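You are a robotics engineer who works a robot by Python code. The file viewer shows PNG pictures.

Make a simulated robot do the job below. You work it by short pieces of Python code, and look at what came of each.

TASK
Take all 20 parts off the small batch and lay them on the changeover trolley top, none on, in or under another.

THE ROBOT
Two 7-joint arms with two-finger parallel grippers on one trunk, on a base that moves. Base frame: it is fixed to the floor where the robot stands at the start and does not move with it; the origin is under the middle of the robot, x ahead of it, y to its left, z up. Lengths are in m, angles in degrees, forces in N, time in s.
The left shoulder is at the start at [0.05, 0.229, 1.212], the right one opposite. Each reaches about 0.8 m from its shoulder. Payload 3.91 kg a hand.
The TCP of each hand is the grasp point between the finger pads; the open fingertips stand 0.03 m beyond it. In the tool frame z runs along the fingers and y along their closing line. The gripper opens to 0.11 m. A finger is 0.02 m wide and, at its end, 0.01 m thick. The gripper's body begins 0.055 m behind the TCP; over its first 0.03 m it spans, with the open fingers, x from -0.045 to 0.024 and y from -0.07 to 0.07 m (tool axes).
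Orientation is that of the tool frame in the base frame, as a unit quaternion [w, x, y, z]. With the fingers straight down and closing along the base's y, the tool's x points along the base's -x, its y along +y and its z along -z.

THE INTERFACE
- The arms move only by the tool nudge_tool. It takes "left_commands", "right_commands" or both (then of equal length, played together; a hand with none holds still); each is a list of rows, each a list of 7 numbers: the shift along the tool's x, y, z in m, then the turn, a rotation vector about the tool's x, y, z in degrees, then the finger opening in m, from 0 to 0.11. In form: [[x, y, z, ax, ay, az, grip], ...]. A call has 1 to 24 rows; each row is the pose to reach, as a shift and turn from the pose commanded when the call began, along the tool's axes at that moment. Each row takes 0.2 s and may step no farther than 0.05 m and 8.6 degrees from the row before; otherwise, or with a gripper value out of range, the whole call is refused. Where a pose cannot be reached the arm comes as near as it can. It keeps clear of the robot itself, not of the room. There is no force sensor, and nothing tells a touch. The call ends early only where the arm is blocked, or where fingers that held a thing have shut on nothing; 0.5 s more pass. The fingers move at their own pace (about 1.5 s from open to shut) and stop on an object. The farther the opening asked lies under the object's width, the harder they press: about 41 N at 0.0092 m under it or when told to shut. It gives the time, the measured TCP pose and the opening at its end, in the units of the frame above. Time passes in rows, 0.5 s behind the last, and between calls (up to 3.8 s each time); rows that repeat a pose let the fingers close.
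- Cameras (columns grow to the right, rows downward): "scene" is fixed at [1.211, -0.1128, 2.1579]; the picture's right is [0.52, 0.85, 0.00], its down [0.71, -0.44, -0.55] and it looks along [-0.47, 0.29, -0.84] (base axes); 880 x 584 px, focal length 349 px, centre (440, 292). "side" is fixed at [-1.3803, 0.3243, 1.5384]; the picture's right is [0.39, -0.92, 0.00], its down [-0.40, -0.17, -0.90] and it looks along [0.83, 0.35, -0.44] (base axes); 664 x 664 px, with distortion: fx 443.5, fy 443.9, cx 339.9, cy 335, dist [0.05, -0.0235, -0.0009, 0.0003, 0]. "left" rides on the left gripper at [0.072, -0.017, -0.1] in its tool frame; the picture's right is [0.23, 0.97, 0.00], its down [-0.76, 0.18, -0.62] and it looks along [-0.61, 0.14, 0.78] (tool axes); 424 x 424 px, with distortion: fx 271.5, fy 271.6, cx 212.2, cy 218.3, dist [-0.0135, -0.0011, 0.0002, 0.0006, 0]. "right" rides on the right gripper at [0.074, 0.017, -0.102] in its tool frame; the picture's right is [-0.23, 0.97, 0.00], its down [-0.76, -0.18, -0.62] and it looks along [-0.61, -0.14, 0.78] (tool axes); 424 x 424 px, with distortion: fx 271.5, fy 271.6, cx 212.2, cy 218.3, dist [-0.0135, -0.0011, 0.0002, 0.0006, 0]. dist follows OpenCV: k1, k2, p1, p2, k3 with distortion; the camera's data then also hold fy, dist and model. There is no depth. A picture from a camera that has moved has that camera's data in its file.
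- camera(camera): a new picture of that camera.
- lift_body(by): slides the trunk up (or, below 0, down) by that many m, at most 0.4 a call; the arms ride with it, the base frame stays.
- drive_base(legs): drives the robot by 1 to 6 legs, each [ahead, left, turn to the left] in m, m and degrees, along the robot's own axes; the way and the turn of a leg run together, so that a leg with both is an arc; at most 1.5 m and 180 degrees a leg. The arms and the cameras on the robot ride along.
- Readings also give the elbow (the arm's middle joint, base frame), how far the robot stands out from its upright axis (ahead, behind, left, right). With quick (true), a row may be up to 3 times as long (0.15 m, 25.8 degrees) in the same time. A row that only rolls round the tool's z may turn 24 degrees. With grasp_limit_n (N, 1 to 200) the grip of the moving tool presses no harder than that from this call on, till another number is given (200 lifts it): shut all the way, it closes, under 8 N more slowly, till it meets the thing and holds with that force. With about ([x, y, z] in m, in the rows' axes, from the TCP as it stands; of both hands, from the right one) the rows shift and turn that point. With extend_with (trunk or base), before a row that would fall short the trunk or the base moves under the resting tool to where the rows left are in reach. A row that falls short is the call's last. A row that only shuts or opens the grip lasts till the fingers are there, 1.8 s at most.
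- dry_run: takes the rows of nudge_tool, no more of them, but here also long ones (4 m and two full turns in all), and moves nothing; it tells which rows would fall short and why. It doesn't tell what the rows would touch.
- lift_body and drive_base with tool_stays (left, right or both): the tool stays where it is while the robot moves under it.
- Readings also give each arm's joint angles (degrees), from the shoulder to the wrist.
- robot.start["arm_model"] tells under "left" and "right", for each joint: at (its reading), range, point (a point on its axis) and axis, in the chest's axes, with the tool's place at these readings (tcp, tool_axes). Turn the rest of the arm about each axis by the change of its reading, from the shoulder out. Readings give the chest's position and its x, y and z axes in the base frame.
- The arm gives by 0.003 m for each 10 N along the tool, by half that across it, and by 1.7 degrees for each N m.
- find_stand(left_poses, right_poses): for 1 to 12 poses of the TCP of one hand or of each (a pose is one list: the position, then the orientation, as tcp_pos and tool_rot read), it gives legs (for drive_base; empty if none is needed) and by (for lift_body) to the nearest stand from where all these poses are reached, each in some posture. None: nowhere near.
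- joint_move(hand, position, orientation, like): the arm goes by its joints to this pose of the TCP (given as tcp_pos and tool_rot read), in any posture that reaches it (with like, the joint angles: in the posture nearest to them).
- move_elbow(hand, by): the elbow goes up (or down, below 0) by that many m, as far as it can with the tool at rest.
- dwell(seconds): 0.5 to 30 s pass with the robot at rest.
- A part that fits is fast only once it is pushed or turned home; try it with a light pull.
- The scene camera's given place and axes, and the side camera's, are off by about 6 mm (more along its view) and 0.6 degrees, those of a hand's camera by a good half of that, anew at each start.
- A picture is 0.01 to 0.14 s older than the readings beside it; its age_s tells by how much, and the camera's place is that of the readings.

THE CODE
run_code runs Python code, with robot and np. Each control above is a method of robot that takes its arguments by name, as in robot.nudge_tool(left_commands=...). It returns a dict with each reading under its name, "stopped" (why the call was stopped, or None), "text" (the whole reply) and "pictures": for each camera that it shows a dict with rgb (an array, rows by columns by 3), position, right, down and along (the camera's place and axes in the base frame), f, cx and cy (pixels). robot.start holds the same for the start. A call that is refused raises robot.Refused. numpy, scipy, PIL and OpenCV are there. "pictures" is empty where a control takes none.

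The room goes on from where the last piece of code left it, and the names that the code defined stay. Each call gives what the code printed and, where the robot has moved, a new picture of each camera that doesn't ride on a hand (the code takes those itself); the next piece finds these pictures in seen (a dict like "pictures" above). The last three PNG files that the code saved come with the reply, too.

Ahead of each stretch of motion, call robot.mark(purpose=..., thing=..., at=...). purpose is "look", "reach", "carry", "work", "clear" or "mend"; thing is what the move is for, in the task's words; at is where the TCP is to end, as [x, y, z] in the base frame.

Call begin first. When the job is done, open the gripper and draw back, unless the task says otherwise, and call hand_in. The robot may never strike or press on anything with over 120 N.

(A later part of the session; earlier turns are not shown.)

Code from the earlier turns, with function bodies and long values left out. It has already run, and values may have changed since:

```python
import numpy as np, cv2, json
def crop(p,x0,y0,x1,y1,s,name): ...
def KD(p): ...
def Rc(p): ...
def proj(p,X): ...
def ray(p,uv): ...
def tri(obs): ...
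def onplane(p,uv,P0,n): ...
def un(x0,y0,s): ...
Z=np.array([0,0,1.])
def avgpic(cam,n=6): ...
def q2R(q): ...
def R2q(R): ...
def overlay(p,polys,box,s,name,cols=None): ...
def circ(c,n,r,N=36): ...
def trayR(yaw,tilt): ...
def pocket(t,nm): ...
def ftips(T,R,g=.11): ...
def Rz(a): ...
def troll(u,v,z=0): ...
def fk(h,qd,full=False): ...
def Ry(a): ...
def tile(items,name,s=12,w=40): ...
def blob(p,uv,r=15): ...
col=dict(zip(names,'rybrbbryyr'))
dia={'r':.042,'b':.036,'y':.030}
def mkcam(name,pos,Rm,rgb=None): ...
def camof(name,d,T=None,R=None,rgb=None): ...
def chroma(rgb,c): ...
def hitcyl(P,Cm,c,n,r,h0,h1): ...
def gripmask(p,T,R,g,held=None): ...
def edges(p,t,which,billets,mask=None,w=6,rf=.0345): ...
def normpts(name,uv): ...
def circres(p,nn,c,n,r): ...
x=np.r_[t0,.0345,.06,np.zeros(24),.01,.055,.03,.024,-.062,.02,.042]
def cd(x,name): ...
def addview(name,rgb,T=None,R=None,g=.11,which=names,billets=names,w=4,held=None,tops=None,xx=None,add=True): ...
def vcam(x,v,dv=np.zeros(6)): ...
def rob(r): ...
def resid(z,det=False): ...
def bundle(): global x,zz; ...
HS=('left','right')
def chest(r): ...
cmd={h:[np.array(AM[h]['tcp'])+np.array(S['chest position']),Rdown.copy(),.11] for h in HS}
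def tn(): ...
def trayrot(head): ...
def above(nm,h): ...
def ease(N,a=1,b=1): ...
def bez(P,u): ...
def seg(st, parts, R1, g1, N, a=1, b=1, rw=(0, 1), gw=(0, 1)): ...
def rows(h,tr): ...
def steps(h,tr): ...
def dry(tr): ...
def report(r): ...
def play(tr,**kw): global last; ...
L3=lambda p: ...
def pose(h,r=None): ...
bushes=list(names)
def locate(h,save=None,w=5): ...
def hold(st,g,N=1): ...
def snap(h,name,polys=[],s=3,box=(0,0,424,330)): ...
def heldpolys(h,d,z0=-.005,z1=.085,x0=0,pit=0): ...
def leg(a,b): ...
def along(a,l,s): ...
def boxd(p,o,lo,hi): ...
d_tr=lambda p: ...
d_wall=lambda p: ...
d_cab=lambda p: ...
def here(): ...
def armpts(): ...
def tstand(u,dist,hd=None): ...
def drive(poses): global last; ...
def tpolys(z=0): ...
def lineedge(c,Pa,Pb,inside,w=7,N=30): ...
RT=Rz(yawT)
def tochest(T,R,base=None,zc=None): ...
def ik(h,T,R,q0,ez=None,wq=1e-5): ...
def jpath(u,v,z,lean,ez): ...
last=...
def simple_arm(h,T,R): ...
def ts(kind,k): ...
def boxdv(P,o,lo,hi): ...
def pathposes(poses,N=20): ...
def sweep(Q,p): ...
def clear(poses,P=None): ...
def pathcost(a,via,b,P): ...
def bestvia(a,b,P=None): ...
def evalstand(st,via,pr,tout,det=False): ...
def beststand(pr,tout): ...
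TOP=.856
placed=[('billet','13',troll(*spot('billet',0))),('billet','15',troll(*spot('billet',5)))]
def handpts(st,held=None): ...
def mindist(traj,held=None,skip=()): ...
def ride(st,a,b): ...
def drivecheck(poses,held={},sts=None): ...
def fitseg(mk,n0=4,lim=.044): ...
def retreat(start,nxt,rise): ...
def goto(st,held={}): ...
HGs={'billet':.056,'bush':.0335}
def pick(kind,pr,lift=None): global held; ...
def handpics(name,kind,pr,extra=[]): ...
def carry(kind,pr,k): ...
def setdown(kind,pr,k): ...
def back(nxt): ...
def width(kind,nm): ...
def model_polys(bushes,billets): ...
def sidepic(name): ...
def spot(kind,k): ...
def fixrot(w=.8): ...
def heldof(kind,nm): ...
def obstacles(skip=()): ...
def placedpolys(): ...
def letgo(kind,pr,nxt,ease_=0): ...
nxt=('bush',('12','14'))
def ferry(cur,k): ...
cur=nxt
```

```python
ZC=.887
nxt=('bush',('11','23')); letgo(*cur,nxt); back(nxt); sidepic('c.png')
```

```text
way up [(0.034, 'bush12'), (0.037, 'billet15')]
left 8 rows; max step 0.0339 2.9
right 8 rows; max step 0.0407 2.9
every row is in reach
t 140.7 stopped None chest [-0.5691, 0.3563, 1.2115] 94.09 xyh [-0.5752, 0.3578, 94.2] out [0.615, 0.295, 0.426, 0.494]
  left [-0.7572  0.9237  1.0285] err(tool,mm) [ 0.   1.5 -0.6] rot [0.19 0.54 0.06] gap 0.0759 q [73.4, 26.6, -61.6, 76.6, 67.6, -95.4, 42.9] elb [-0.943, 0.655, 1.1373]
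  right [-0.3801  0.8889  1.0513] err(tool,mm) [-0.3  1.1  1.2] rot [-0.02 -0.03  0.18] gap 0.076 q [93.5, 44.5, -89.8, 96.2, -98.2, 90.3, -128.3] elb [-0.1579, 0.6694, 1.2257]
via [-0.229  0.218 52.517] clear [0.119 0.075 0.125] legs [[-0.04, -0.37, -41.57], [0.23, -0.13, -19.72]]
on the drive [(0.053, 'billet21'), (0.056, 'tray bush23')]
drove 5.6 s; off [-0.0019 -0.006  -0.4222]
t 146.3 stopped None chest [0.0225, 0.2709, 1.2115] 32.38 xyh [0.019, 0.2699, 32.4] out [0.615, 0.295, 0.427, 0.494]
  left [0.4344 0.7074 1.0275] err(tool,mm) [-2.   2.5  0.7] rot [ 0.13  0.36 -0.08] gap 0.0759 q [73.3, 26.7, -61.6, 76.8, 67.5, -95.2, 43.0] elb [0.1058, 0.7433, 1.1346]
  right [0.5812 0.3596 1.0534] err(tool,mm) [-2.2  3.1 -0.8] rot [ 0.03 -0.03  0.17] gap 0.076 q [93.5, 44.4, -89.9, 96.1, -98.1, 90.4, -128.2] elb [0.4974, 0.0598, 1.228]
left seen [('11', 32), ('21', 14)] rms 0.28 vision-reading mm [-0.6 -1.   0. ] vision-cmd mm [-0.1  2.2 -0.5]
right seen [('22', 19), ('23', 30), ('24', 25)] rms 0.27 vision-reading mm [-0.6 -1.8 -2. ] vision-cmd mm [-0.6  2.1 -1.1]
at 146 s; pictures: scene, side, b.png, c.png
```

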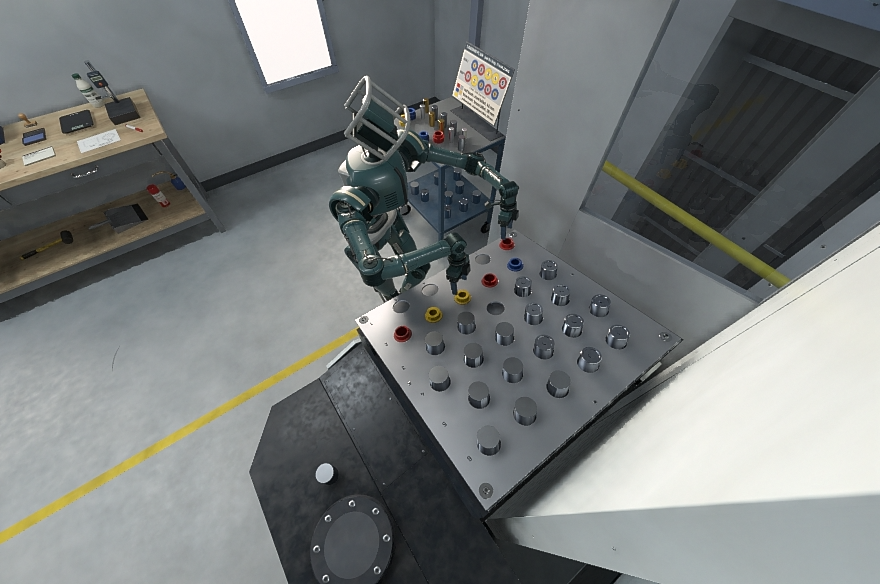

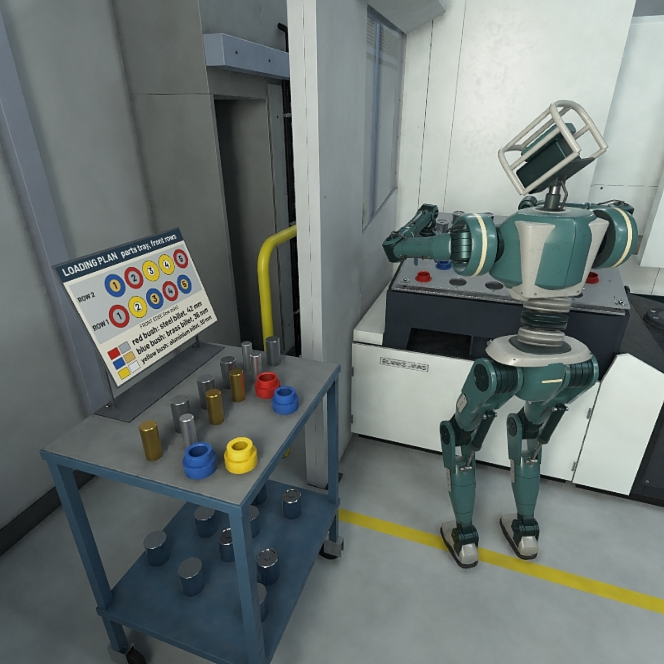

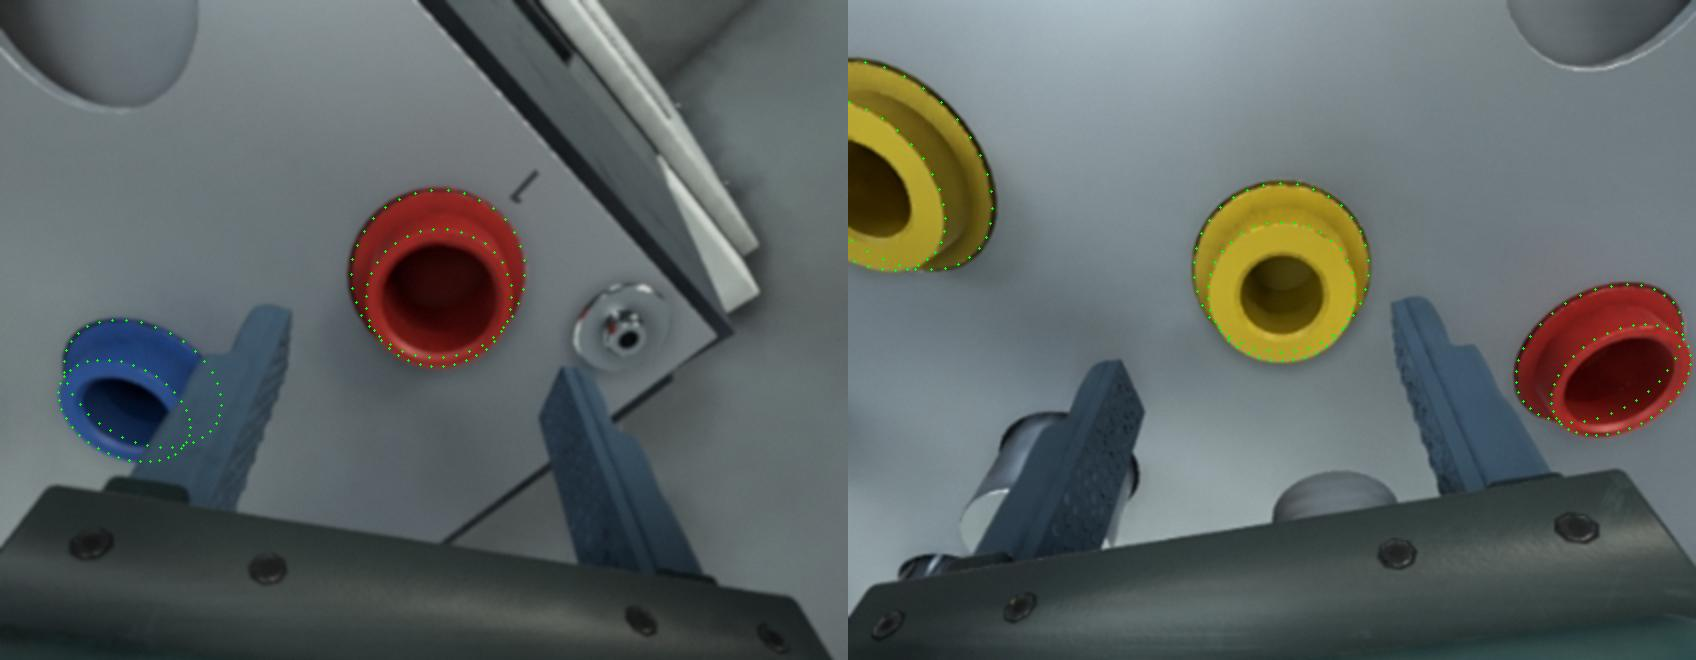

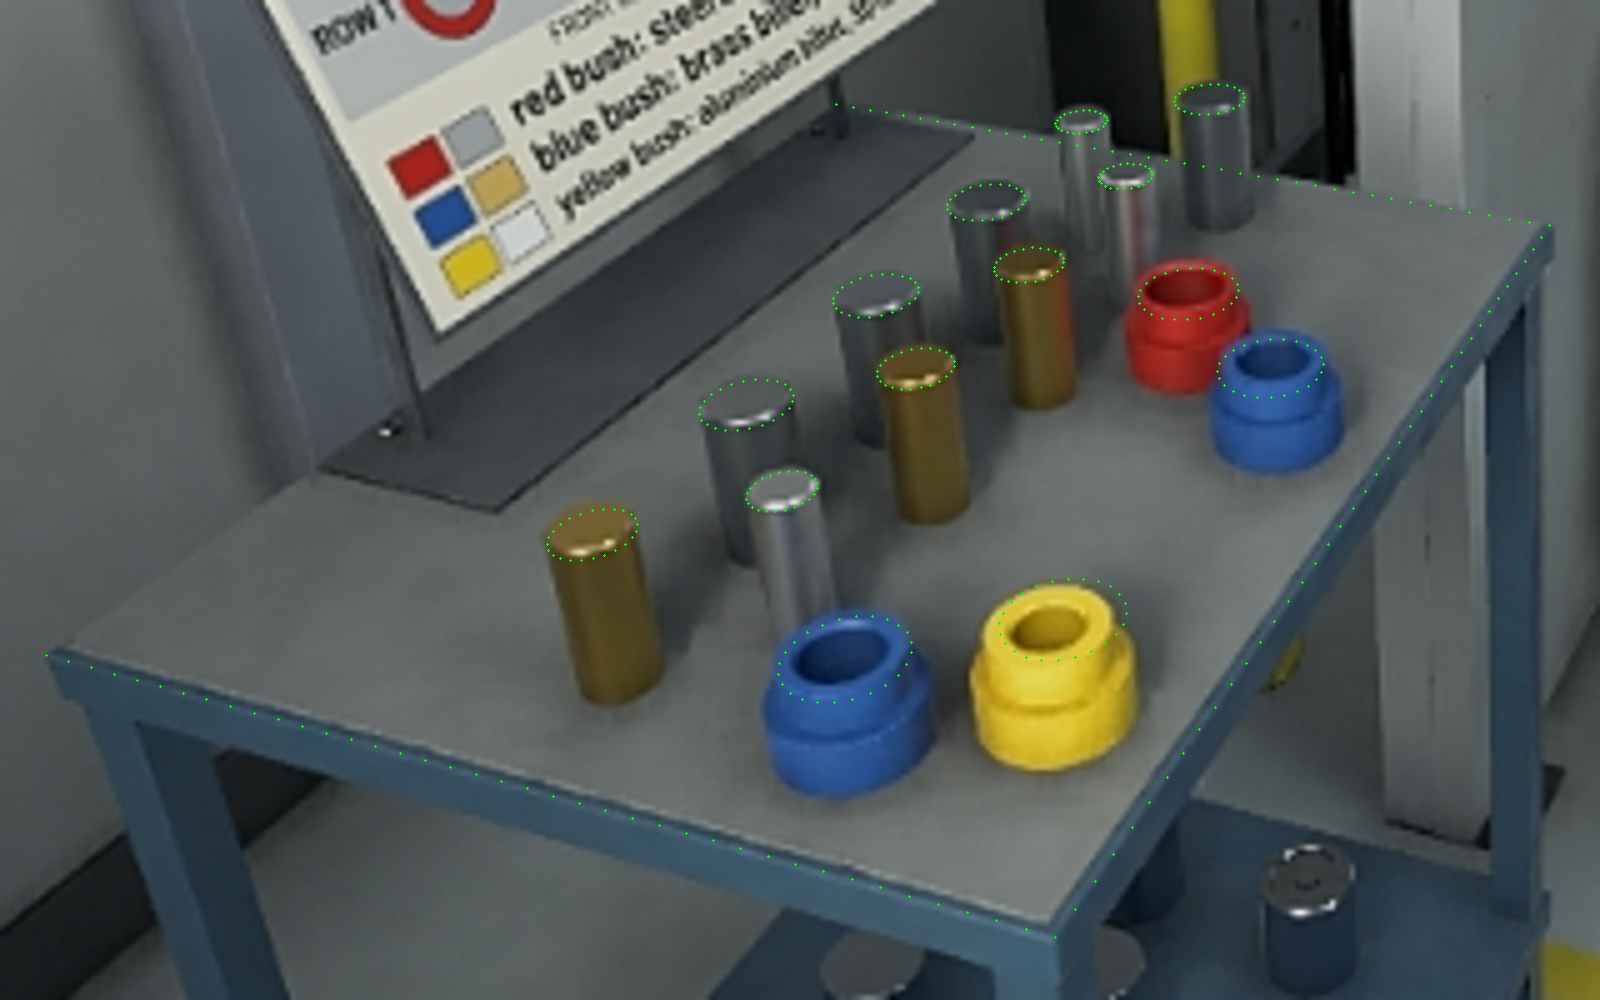

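```python
SD=camof('side',cd(x,'side')); E=un(30,320,5)
def fixplaced(kind,nm,uv):
    for i,(k,n_,P) in enumerate(placed):
        if (k,n_)==(kind,nm): Q=onplane(SD,E(*uv),[0,0,TOP+.052],Z); print(nm,'moved',RT.T@(Q-P)); placed[i]=(k,n_,Q)
fixplaced('bush','12',(1048,625)); fixplaced('bush','15',(1275,359))
HGs['bush']=.036; ZC=.8874
cur=nxt; ferry(cur,2)
```

```text
12 moved [-0.0079  0.0027 -0.0109]
15 moved [ 0.0056  0.0001 -0.0057]
left seen [('11', 32), ('21', 14)] rms 0.28 vision-reading mm [-0.6 -1.   0. ] vision-cmd mm [-0.1  2.2 -0.5]
left way in (0.011, 'tray bush11')
right seen [('22', 19), ('23', 30), ('24', 25)] rms 0.27 vision-reading mm [-0.6 -1.8 -2. ] vision-cmd mm [-0.6  2.1 -1.1]
right way in (0.011, 'tray bush23')
left 11 rows; max step 0.023 0.1
right 11 rows; max step 0.023 0.0
every row is in reach
t 149.8 stopped None chest [0.023, 0.2711, 1.2118] 32.37 xyh [0.0195, 0.27, 32.4] out [0.614, 0.295, 0.432, 0.489]
  left [0.4282 0.7138 1.0469] err(tool,mm) [0.5 1.2 1.6] rot [-0.08  0.19  0.06] gap 0.0527 q [75.1, 27.7, -60.7, 77.5, 68.6, -97.4, 42.6] elb [0.1079, 0.7455, 1.1494]
  right [0.5803 0.3658 1.0723] err(tool,mm) [-1.2 -0.6  1.1] rot [-0.04  0.09  0.17] gap 0.053 q [94.8, 43.0, -88.1, 94.9, -96.9, 93.0, -128.4] elb [0.4965, 0.0665, 1.2306]
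via [-0.219  0.212 52.989] clear [0.12  0.077 0.125] legs [[-0.22, 0.12, 20.62], [0.05, 0.36, 41.16]]
on the drive [(0.04, 'billet21'), (0.076, 'tray bush22')]
drove 5.2 s; off [ 0.0001 -0.0016 -0.1991]
t 155.0 stopped None chest [-0.5395, 0.3555, 1.2113] 93.95 xyh [-0.5393, 0.3559, 94.0] out [0.614, 0.295, 0.432, 0.489]
  left [-0.7355  0.9223  1.0484] err(tool,mm) [0.6 0.6 0.1] rot [0.13 0.09 0.28] gap 0.0527 q [75.0, 27.7, -60.7, 77.5, 68.6, -97.3, 42.6] elb [-0.9198, 0.6566, 1.148]
  right [-0.357   0.8901  1.0723] err(tool,mm) [-0.5 -1.1  1. ] rot [-0.12  0.17  0.3 ] gap 0.053 q [94.8, 42.9, -88.1, 94.9, -96.9, 93.0, -128.4] elb [-0.133, 0.6737, 1.23]
way down 0.03 [(0.024, 'bush12'), (0.021, 'bush14')]
left 8 rows; max step 0.0276 3.2
right 8 rows; max step 0.04 3.2
every row is in reach
t 157.0 stopped None chest [-0.54, 0.355, 1.2114] 93.97 xyh [-0.5396, 0.3559, 94.0] out [0.602, 0.295, 0.398, 0.439]
  left [-0.71    0.8969  0.9207] err(tool,mm) [2.3 0.9 0.9] rot [-0.   -0.    0.06] gap 0.0527 q [65.7, 21.3, -66.9, 70.1, 64.1, -94.5, 43.0] elb [-0.8861, 0.6542, 1.0979]
  right [-0.4459  0.8438  0.921 ] err(tool,mm) [0.4 1.3 0.6] rot [0.   0.   0.22] gap 0.053 q [78.8, 32.1, -92.6, 91.8, -99.8, 81.8, -119.1] elb [-0.1873, 0.6991, 1.1572]
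stopped above aim by mm [-0.9 -0.6]
at 157 s; pictures: scene, side, a.png, b.png
```

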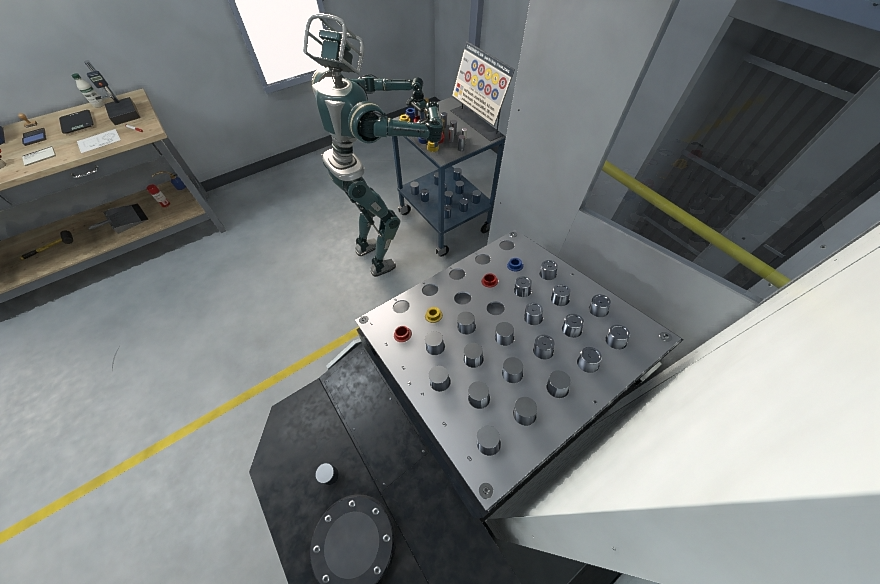

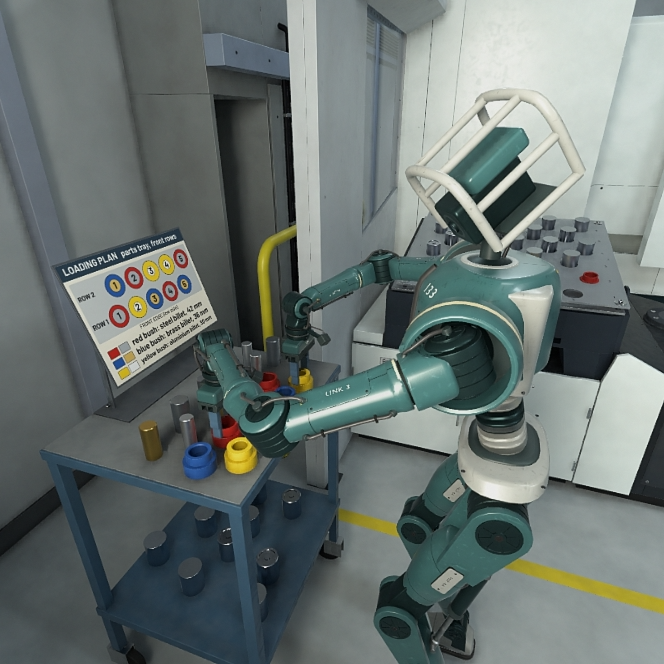

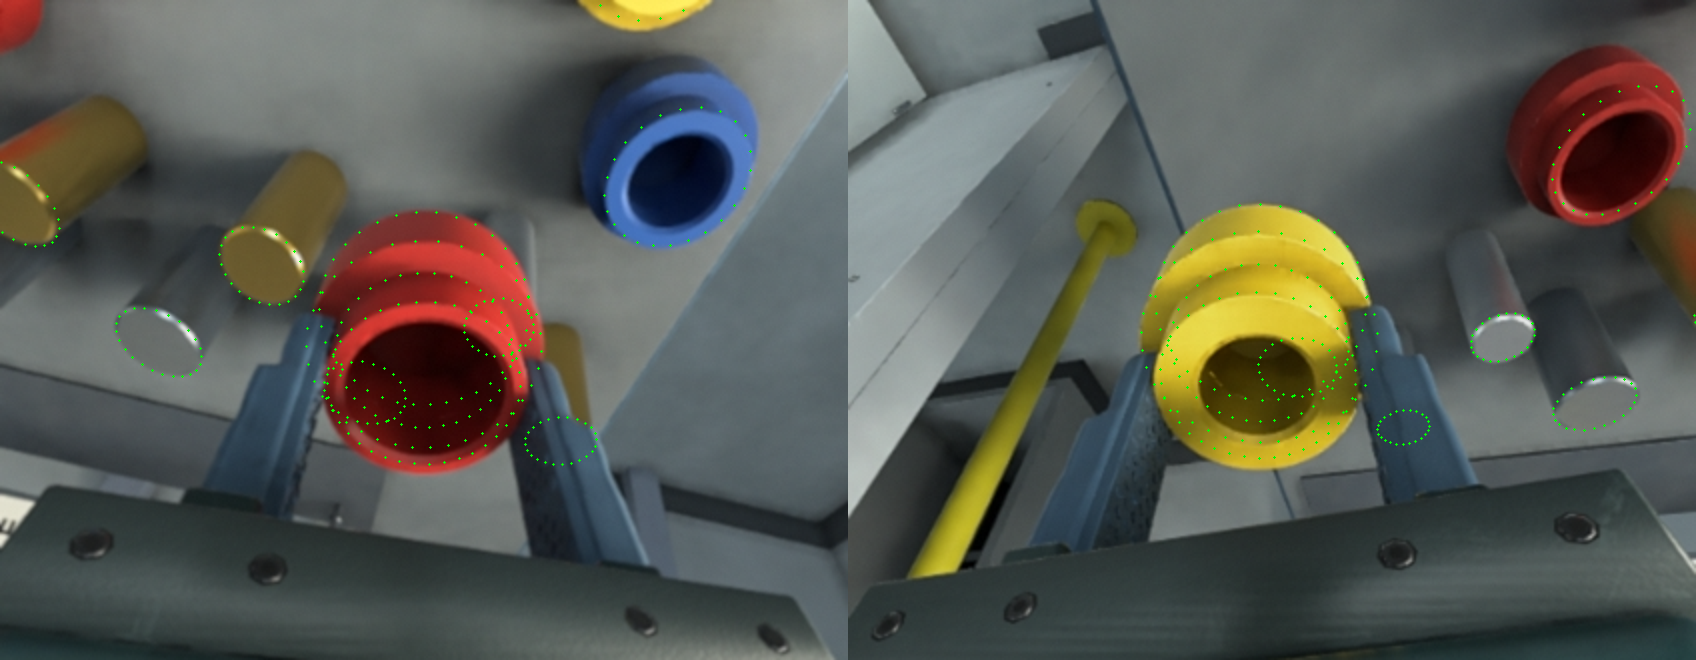

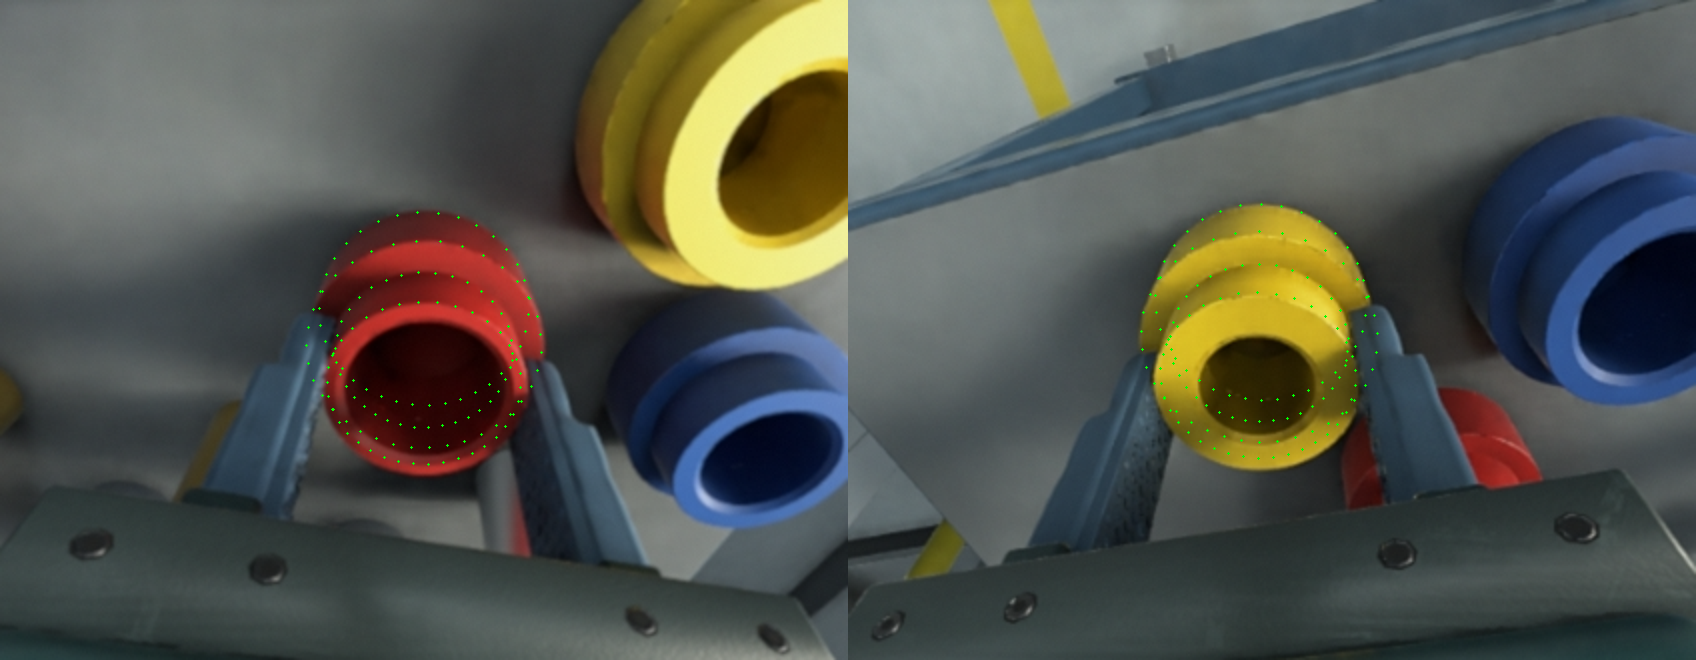

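```python
ZC=.8868
nxt=('bush',('21','24')); letgo(*cur,nxt); back(nxt); sidepic('c.png')
```

```text
way up [(0.035, 'billet21'), (0.047, 'bush23')]
left 8 rows; max step 0.0326 2.9
right 8 rows; max step 0.0411 2.9
every row is in reach
t 160.1 stopped None chest [-0.5399, 0.3551, 1.211] 93.96 xyh [-0.5396, 0.3559, 94.0] out [0.652, 0.295, 0.41, 0.517]
  left [-0.7525  0.9606  1.0522] err(tool,mm) [-0.4 -0.4  0.4] rot [0.13 0.21 0.12] gap 0.0758 q [78.9, 23.5, -63.0, 65.0, 66.4, -95.3, 35.5] elb [-0.9023, 0.6687, 1.1645]
  right [-0.3218  0.8891  1.0514] err(tool,mm) [ 2.  -1.4  0.8] rot [-0.18 -0.12  0.16] gap 0.076 q [91.2, 49.8, -86.9, 97.2, -98.3, 88.2, -132.5] elb [-0.1088, 0.6532, 1.2209]
via [-0.295  0.191 48.363] clear [0.122 0.075 0.125] legs [[-0.08, -0.29, -45.6], [0.33, -0.07, -31.11]]
on the drive [(0.056, 'tray bush21'), (0.056, 'tray bush24')]
drove 5.3 s; off [0.0019 0.0004 0.1068]
t 165.4 stopped None chest [0.0239, 0.3094, 1.2119] 17.36 xyh [0.0246, 0.3069, 17.4] out [0.652, 0.295, 0.41, 0.517]
  left [0.5623 0.6564 1.051 ] err(tool,mm) [ 1.1 -0.1  1.3] rot [0.17 0.1  0.13] gap 0.0758 q [79.0, 23.5, -63.0, 65.0, 66.4, -95.3, 35.4] elb [0.2446, 0.7272, 1.1662]
  right [0.5942 0.2208 1.0511] err(tool,mm) [ 1.9 -1.7  1.2] rot [-0.17  0.16  0.27] gap 0.076 q [91.2, 49.8, -86.9, 97.2, -98.3, 88.3, -132.5] elb [0.4133, -0.0428, 1.2188]
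left seen [('21', 31), ('22', 19)] rms 0.31 vision-reading mm [ 0.2 -1.  -0.4] vision-cmd mm [-0.6 -1.4 -1.9]
right seen [('24', 31), ('25', 23)] rms 0.32 vision-reading mm [-1.1 -0.1 -1.2] vision-cmd mm [-2.1 -2.3 -2.6]
at 165 s; pictures: scene, side, b.png, c.png
```

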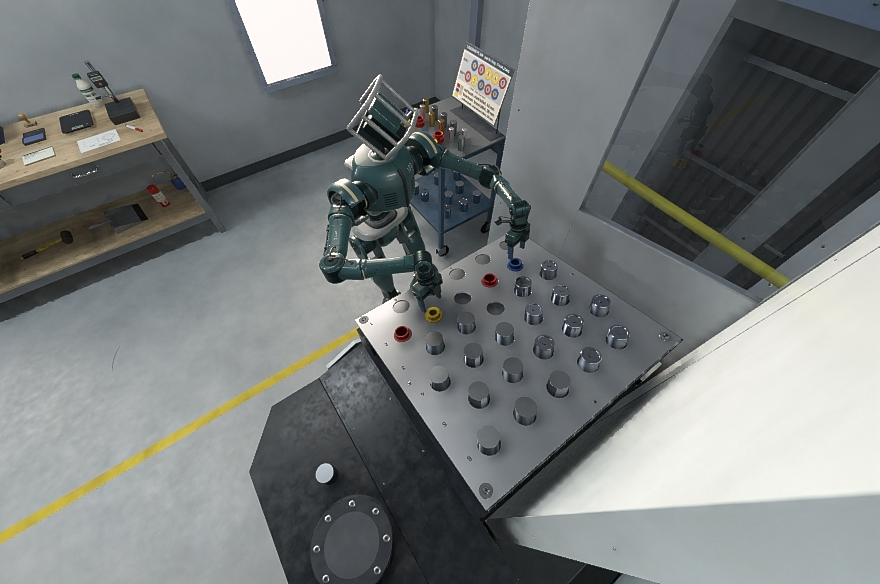

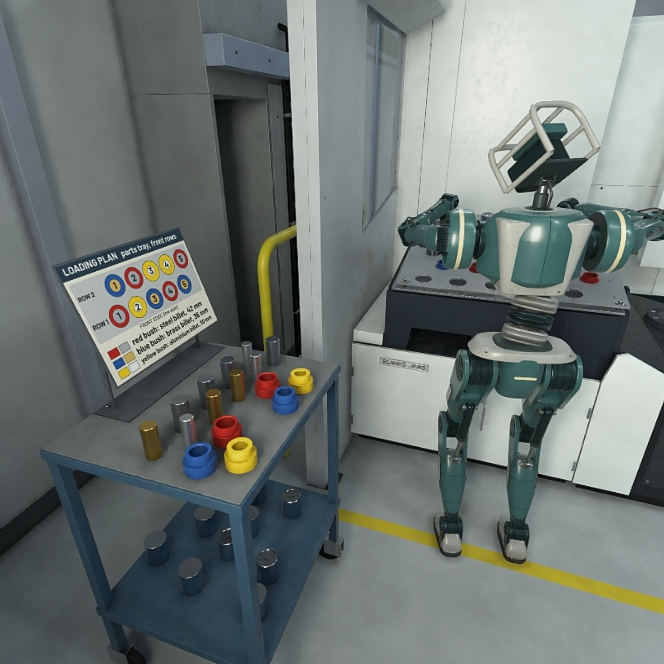

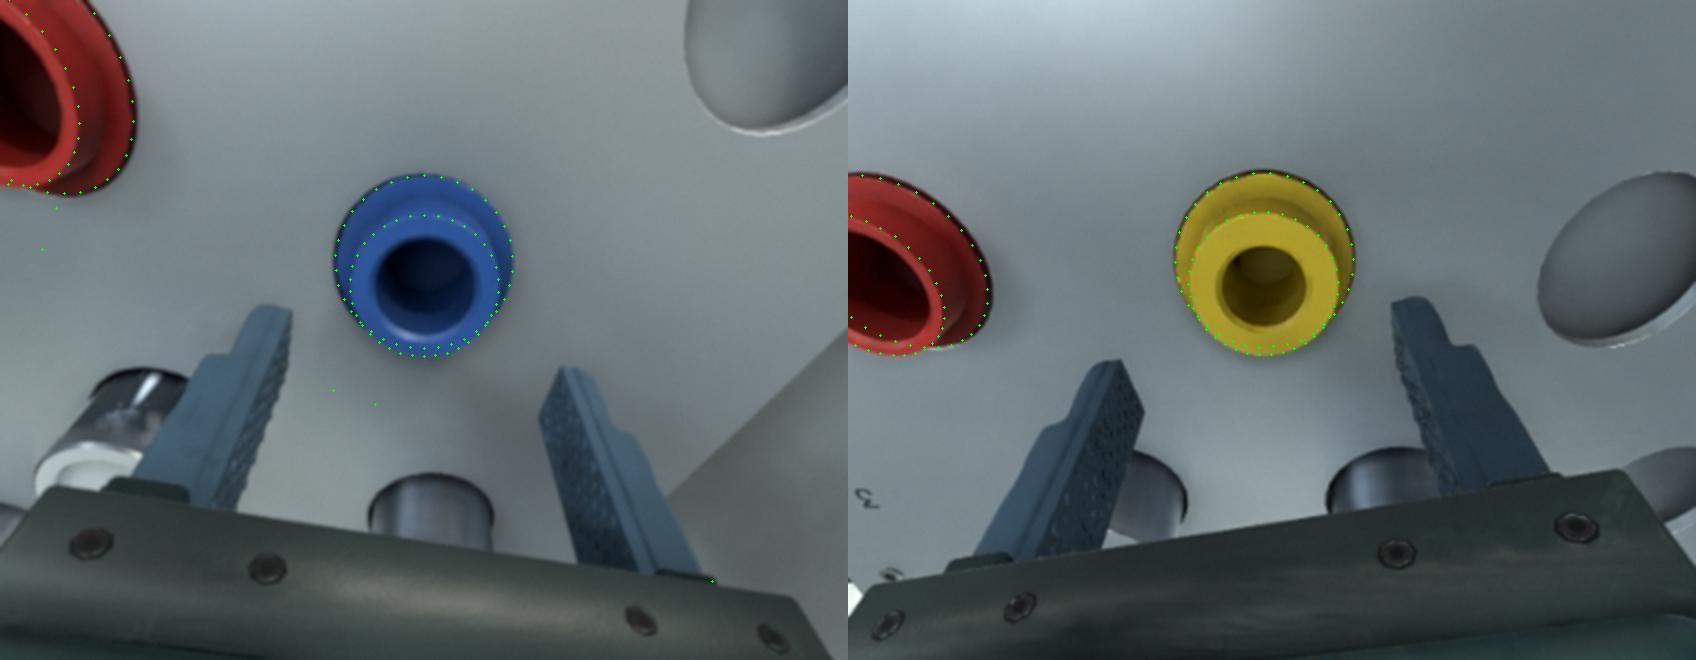

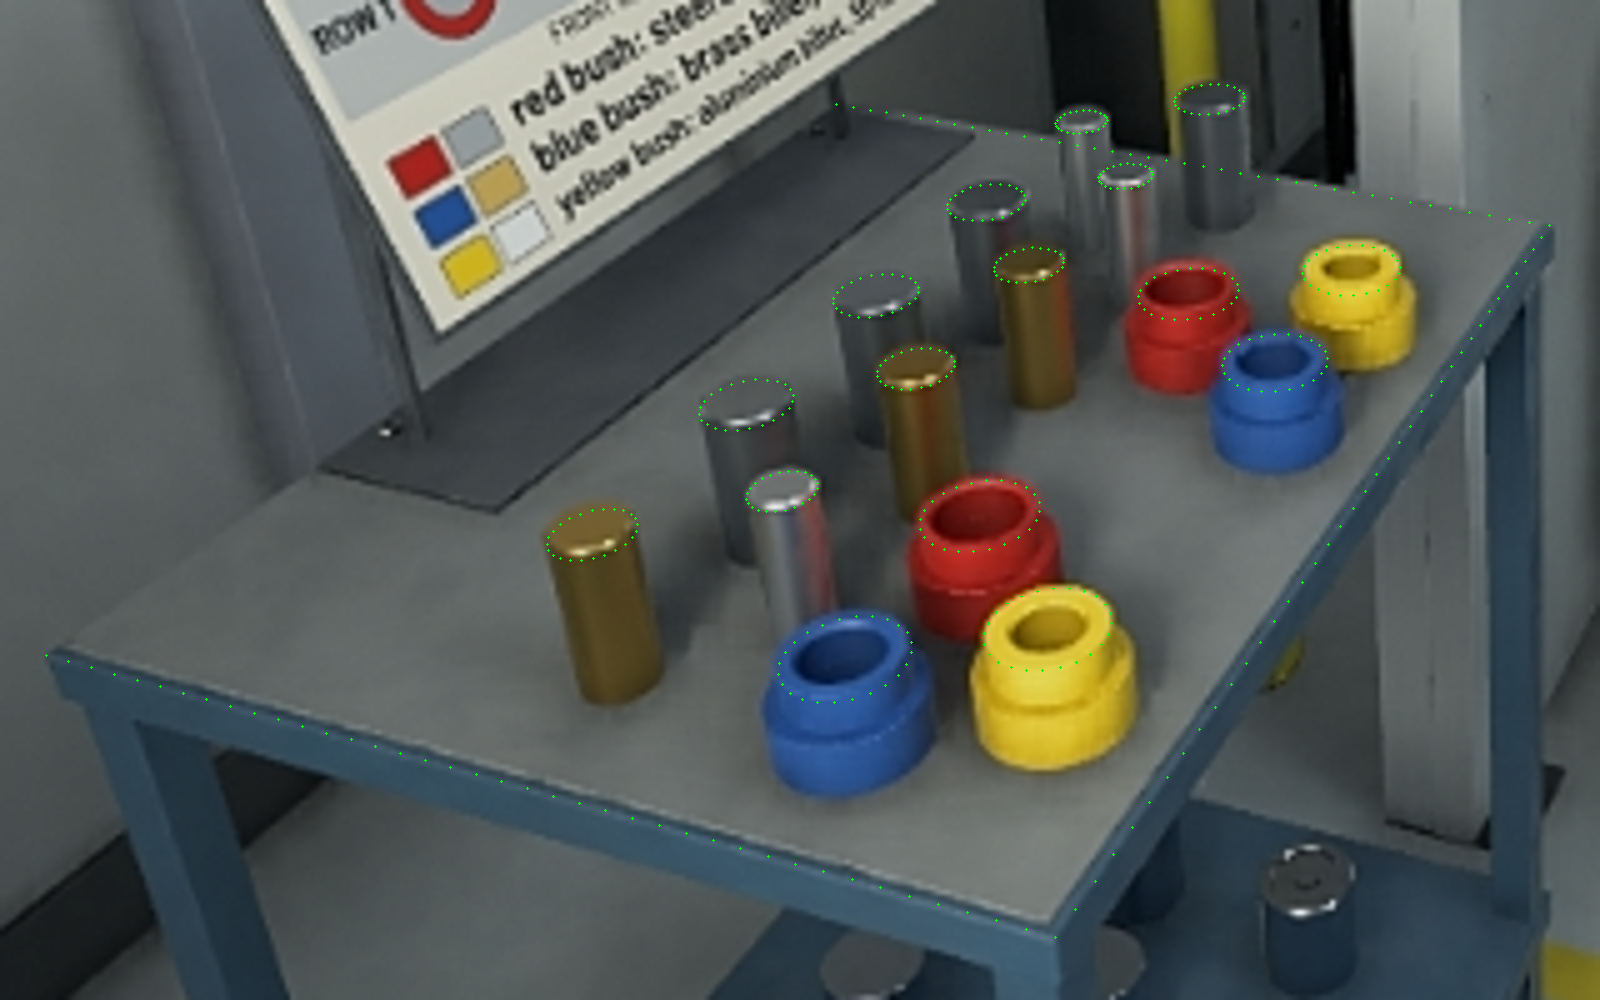

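```python
cur=nxt; ferry(cur,3)
```

```text
left seen [('21', 31), ('22', 19)] rms 0.32 vision-reading mm [ 0.1 -1.  -0.3] vision-cmd mm [-0.6 -1.4 -1.8]
left way in (0.011, 'tray bush21')
right seen [('24', 31), ('25', 23)] rms 0.31 vision-reading mm [-1.  -0.1 -1.2] vision-cmd mm [-2.1 -2.3 -2.6]
right way in (0.011, 'tray bush24')
left 11 rows; max step 0.023 0.0
right 11 rows; max step 0.023 0.1
every row is in reach
t 169.1 stopped None chest [0.0243, 0.3096, 1.212] 17.35 xyh [0.025, 0.3069, 17.3] out [0.647, 0.295, 0.413, 0.517]
  left [0.5572 0.6561 1.0736] err(tool,mm) [ 0.2  1.3 -0.6] rot [0.13 0.21 0.12] gap 0.0524 q [80.8, 24.0, -62.2, 66.2, 67.4, -97.9, 36.1] elb [0.2457, 0.7335, 1.1748]
  right [0.5899 0.2207 1.0734] err(tool,mm) [-0.6 -0.6 -0.1] rot [-0.21  0.16  0.16] gap 0.0524 q [92.7, 49.7, -84.8, 97.6, -96.9, 91.4, -132.3] elb [0.4127, -0.0443, 1.2238]
via [-0.28   0.189 49.317] clear [0.12  0.073 0.125] legs [[-0.33, 0.07, 31.97], [0.09, 0.28, 44.83]]
on the drive [(0.061, 'billet21'), (0.076, 'big34')]
drove 4.9 s; off [-0.0015 -0.004   0.3581]
t 174.0 stopped None chest [-0.51, 0.3554, 1.2125] 94.51 xyh [-0.5058, 0.358, 94.7] out [0.647, 0.295, 0.413, 0.518]
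  left [-0.7282  0.9536  1.074 ] err(tool,mm) [-1.3 -0.1 -0.6] rot [0.02 0.22 0.36] gap 0.0524 q [80.8, 24.1, -62.2, 66.3, 67.4, -98.0, 36.1] elb [-0.8736, 0.6653, 1.1755]
  right [-0.3     0.8891  1.0727] err(tool,mm) [-2.6  1.7  0.9] rot [ 0.02 -0.27  0.21] gap 0.0524 q [92.7, 49.8, -84.9, 97.9, -97.2, 91.3, -132.2] elb [-0.0773, 0.6547, 1.2222]
way down 0.03 [(0.021, 'bush11'), (0.021, 'bush23')]
left 9 rows; max step 0.0424 2.9
right 9 rows; max step 0.0366 2.9
every row is in reach
t 176.2 stopped None chest [-0.509, 0.355, 1.2124] 94.53 xyh [-0.5061, 0.3581, 94.7] out [0.605, 0.295, 0.42, 0.412]
  left [-0.6543  0.8286  0.923 ] err(tool,mm) [ 0.4  2.3 -2. ] rot [0.08 0.08 0.21] gap 0.0524 q [64.6, 26.7, -72.4, 89.5, 67.5, -94.8, 58.1] elb [-0.8839, 0.6368, 1.0939]
  right [-0.3994  0.9229  0.9232] err(tool,mm) [-1.2  1.2 -2.2] rot [-0.08 -0.08  0.3 ] gap 0.0527 q [78.9, 26.4, -89.8, 70.3, -97.8, 82.0, -135.4] elb [-0.1904, 0.7109, 1.1567]
stopped above aim by mm [2.  2.2]
at 176 s; pictures: scene, side, a.png, b.png
```

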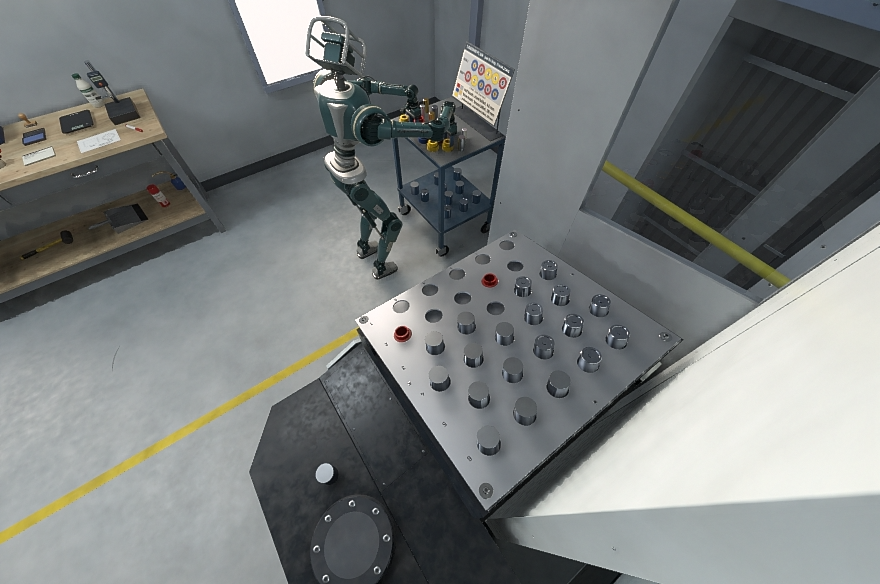

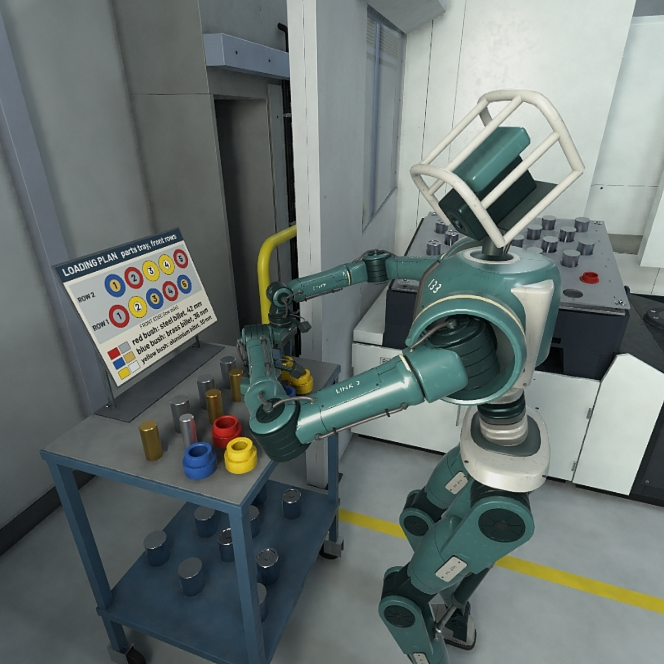

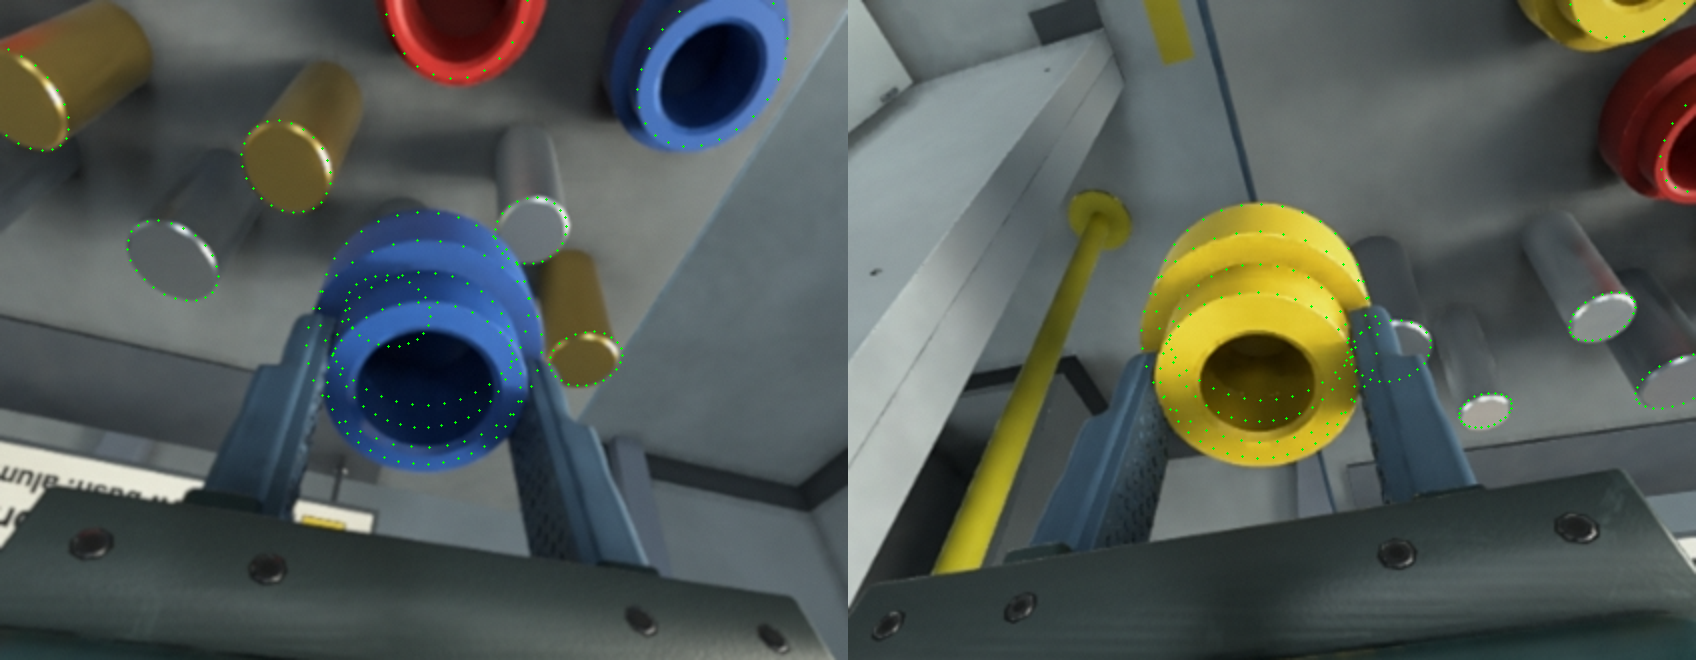

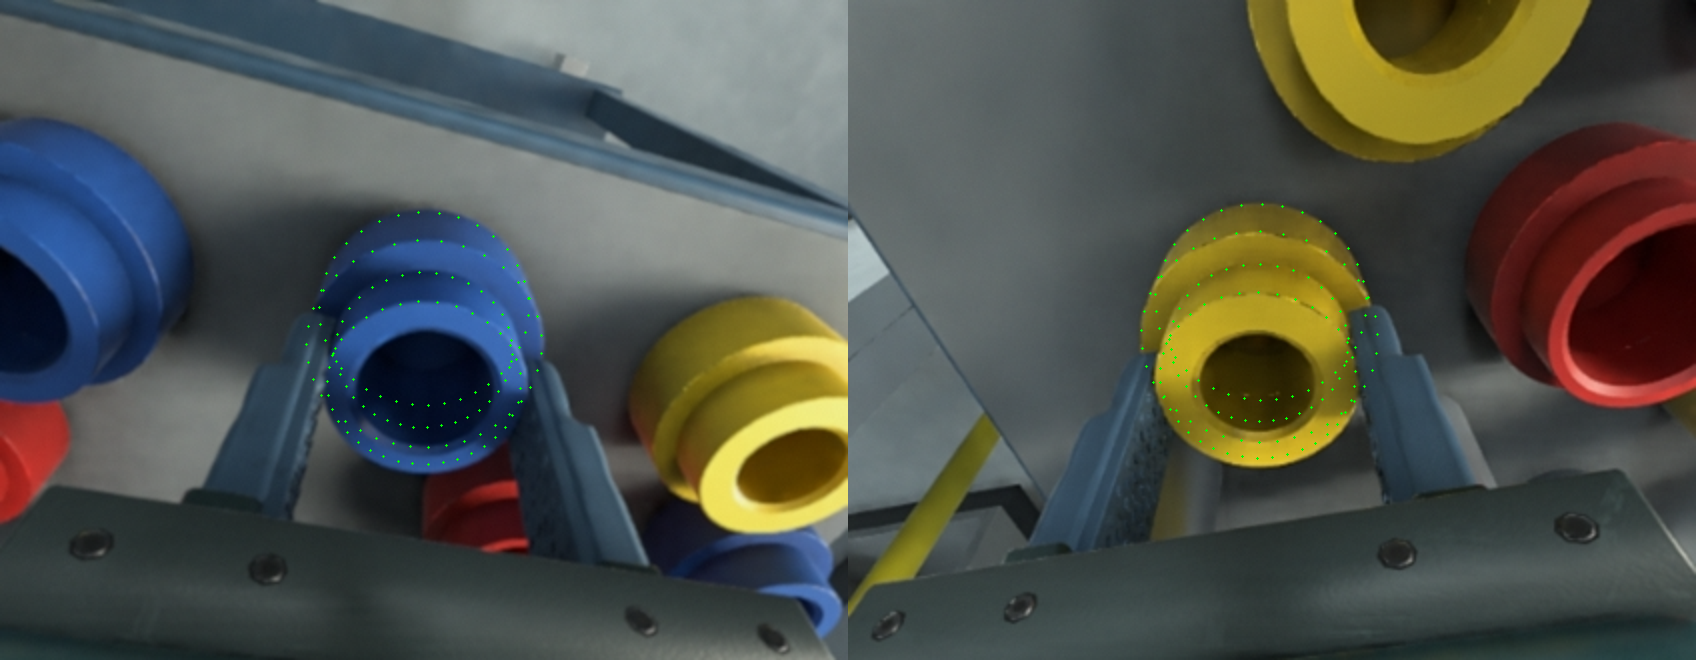

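```python
nxt=('bush',('22','25')); letgo(*cur,nxt); back(nxt); sidepic('c.png')
```

```text
way up [(0.04, 'bush21'), (0.033, 'billet25')]
left 9 rows; max step 0.0391 2.5
right 9 rows; max step 0.0347 2.5
every row is in reach
t 179.9 stopped None chest [-0.509, 0.355, 1.2124] 94.53 xyh [-0.5061, 0.3582, 94.7] out [0.662, 0.295, 0.391, 0.527]
  left [-0.7105  0.9691  1.0533] err(tool,mm) [-0.5  0.8 -0.7] rot [-0.06  0.2   0.21] gap 0.0765 q [81.4, 20.1, -66.3, 60.0, 68.4, -93.2, 35.3] elb [-0.8555, 0.6747, 1.1769]
  right [-0.2828  0.8852  1.0532] err(tool,mm) [-0.8 -0.1 -0.5] rot [-0.03 -0.29  0.3 ] gap 0.0756 q [90.2, 52.4, -85.2, 99.1, -99.1, 89.5, -133.5] elb [-0.0696, 0.6456, 1.2138]
via [-0.26   0.18  56.395] clear [0.124 0.075 0.125] legs [[-0.11, -0.29, -38.13], [0.22, -0.2, -36.57]]
on the drive [(0.056, 'tray bush22'), (0.056, 'tray bush25')]
drove 5.5 s; off [-0.0027 -0.0038  0.0656]
t 185.4 stopped None chest [0.0305, 0.1514, 1.2111] 19.89 xyh [0.0236, 0.1502, 19.9] out [0.662, 0.295, 0.392, 0.527]
  left [0.5679 0.5073 1.0524] err(tool,mm) [ 1.3  0.3 -0.1] rot [0.02 0.18 0.22] gap 0.0765 q [81.4, 20.1, -66.3, 60.1, 68.4, -93.2, 35.4] elb [0.2473, 0.5685, 1.1767]
  right [0.6013 0.0709 1.0534] err(tool,mm) [ 0.5 -2.7 -0.8] rot [-0.01 -0.3   0.21] gap 0.0756 q [90.2, 52.4, -85.2, 99.1, -99.1, 89.4, -133.5] elb [0.4282, -0.1941, 1.213]
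left seen [('22', 32)] rms 0.15 vision-reading mm [ 0.5 -1.  -0.2] vision-cmd mm [-0.8 -1.2 -0.3]
right seen [('25', 31)] rms 0.26 vision-reading mm [-1.   1.2 -1. ] vision-cmd mm [-0.8 -1.5 -0.2]
at 185 s; pictures: scene, side, b.png, c.png
```

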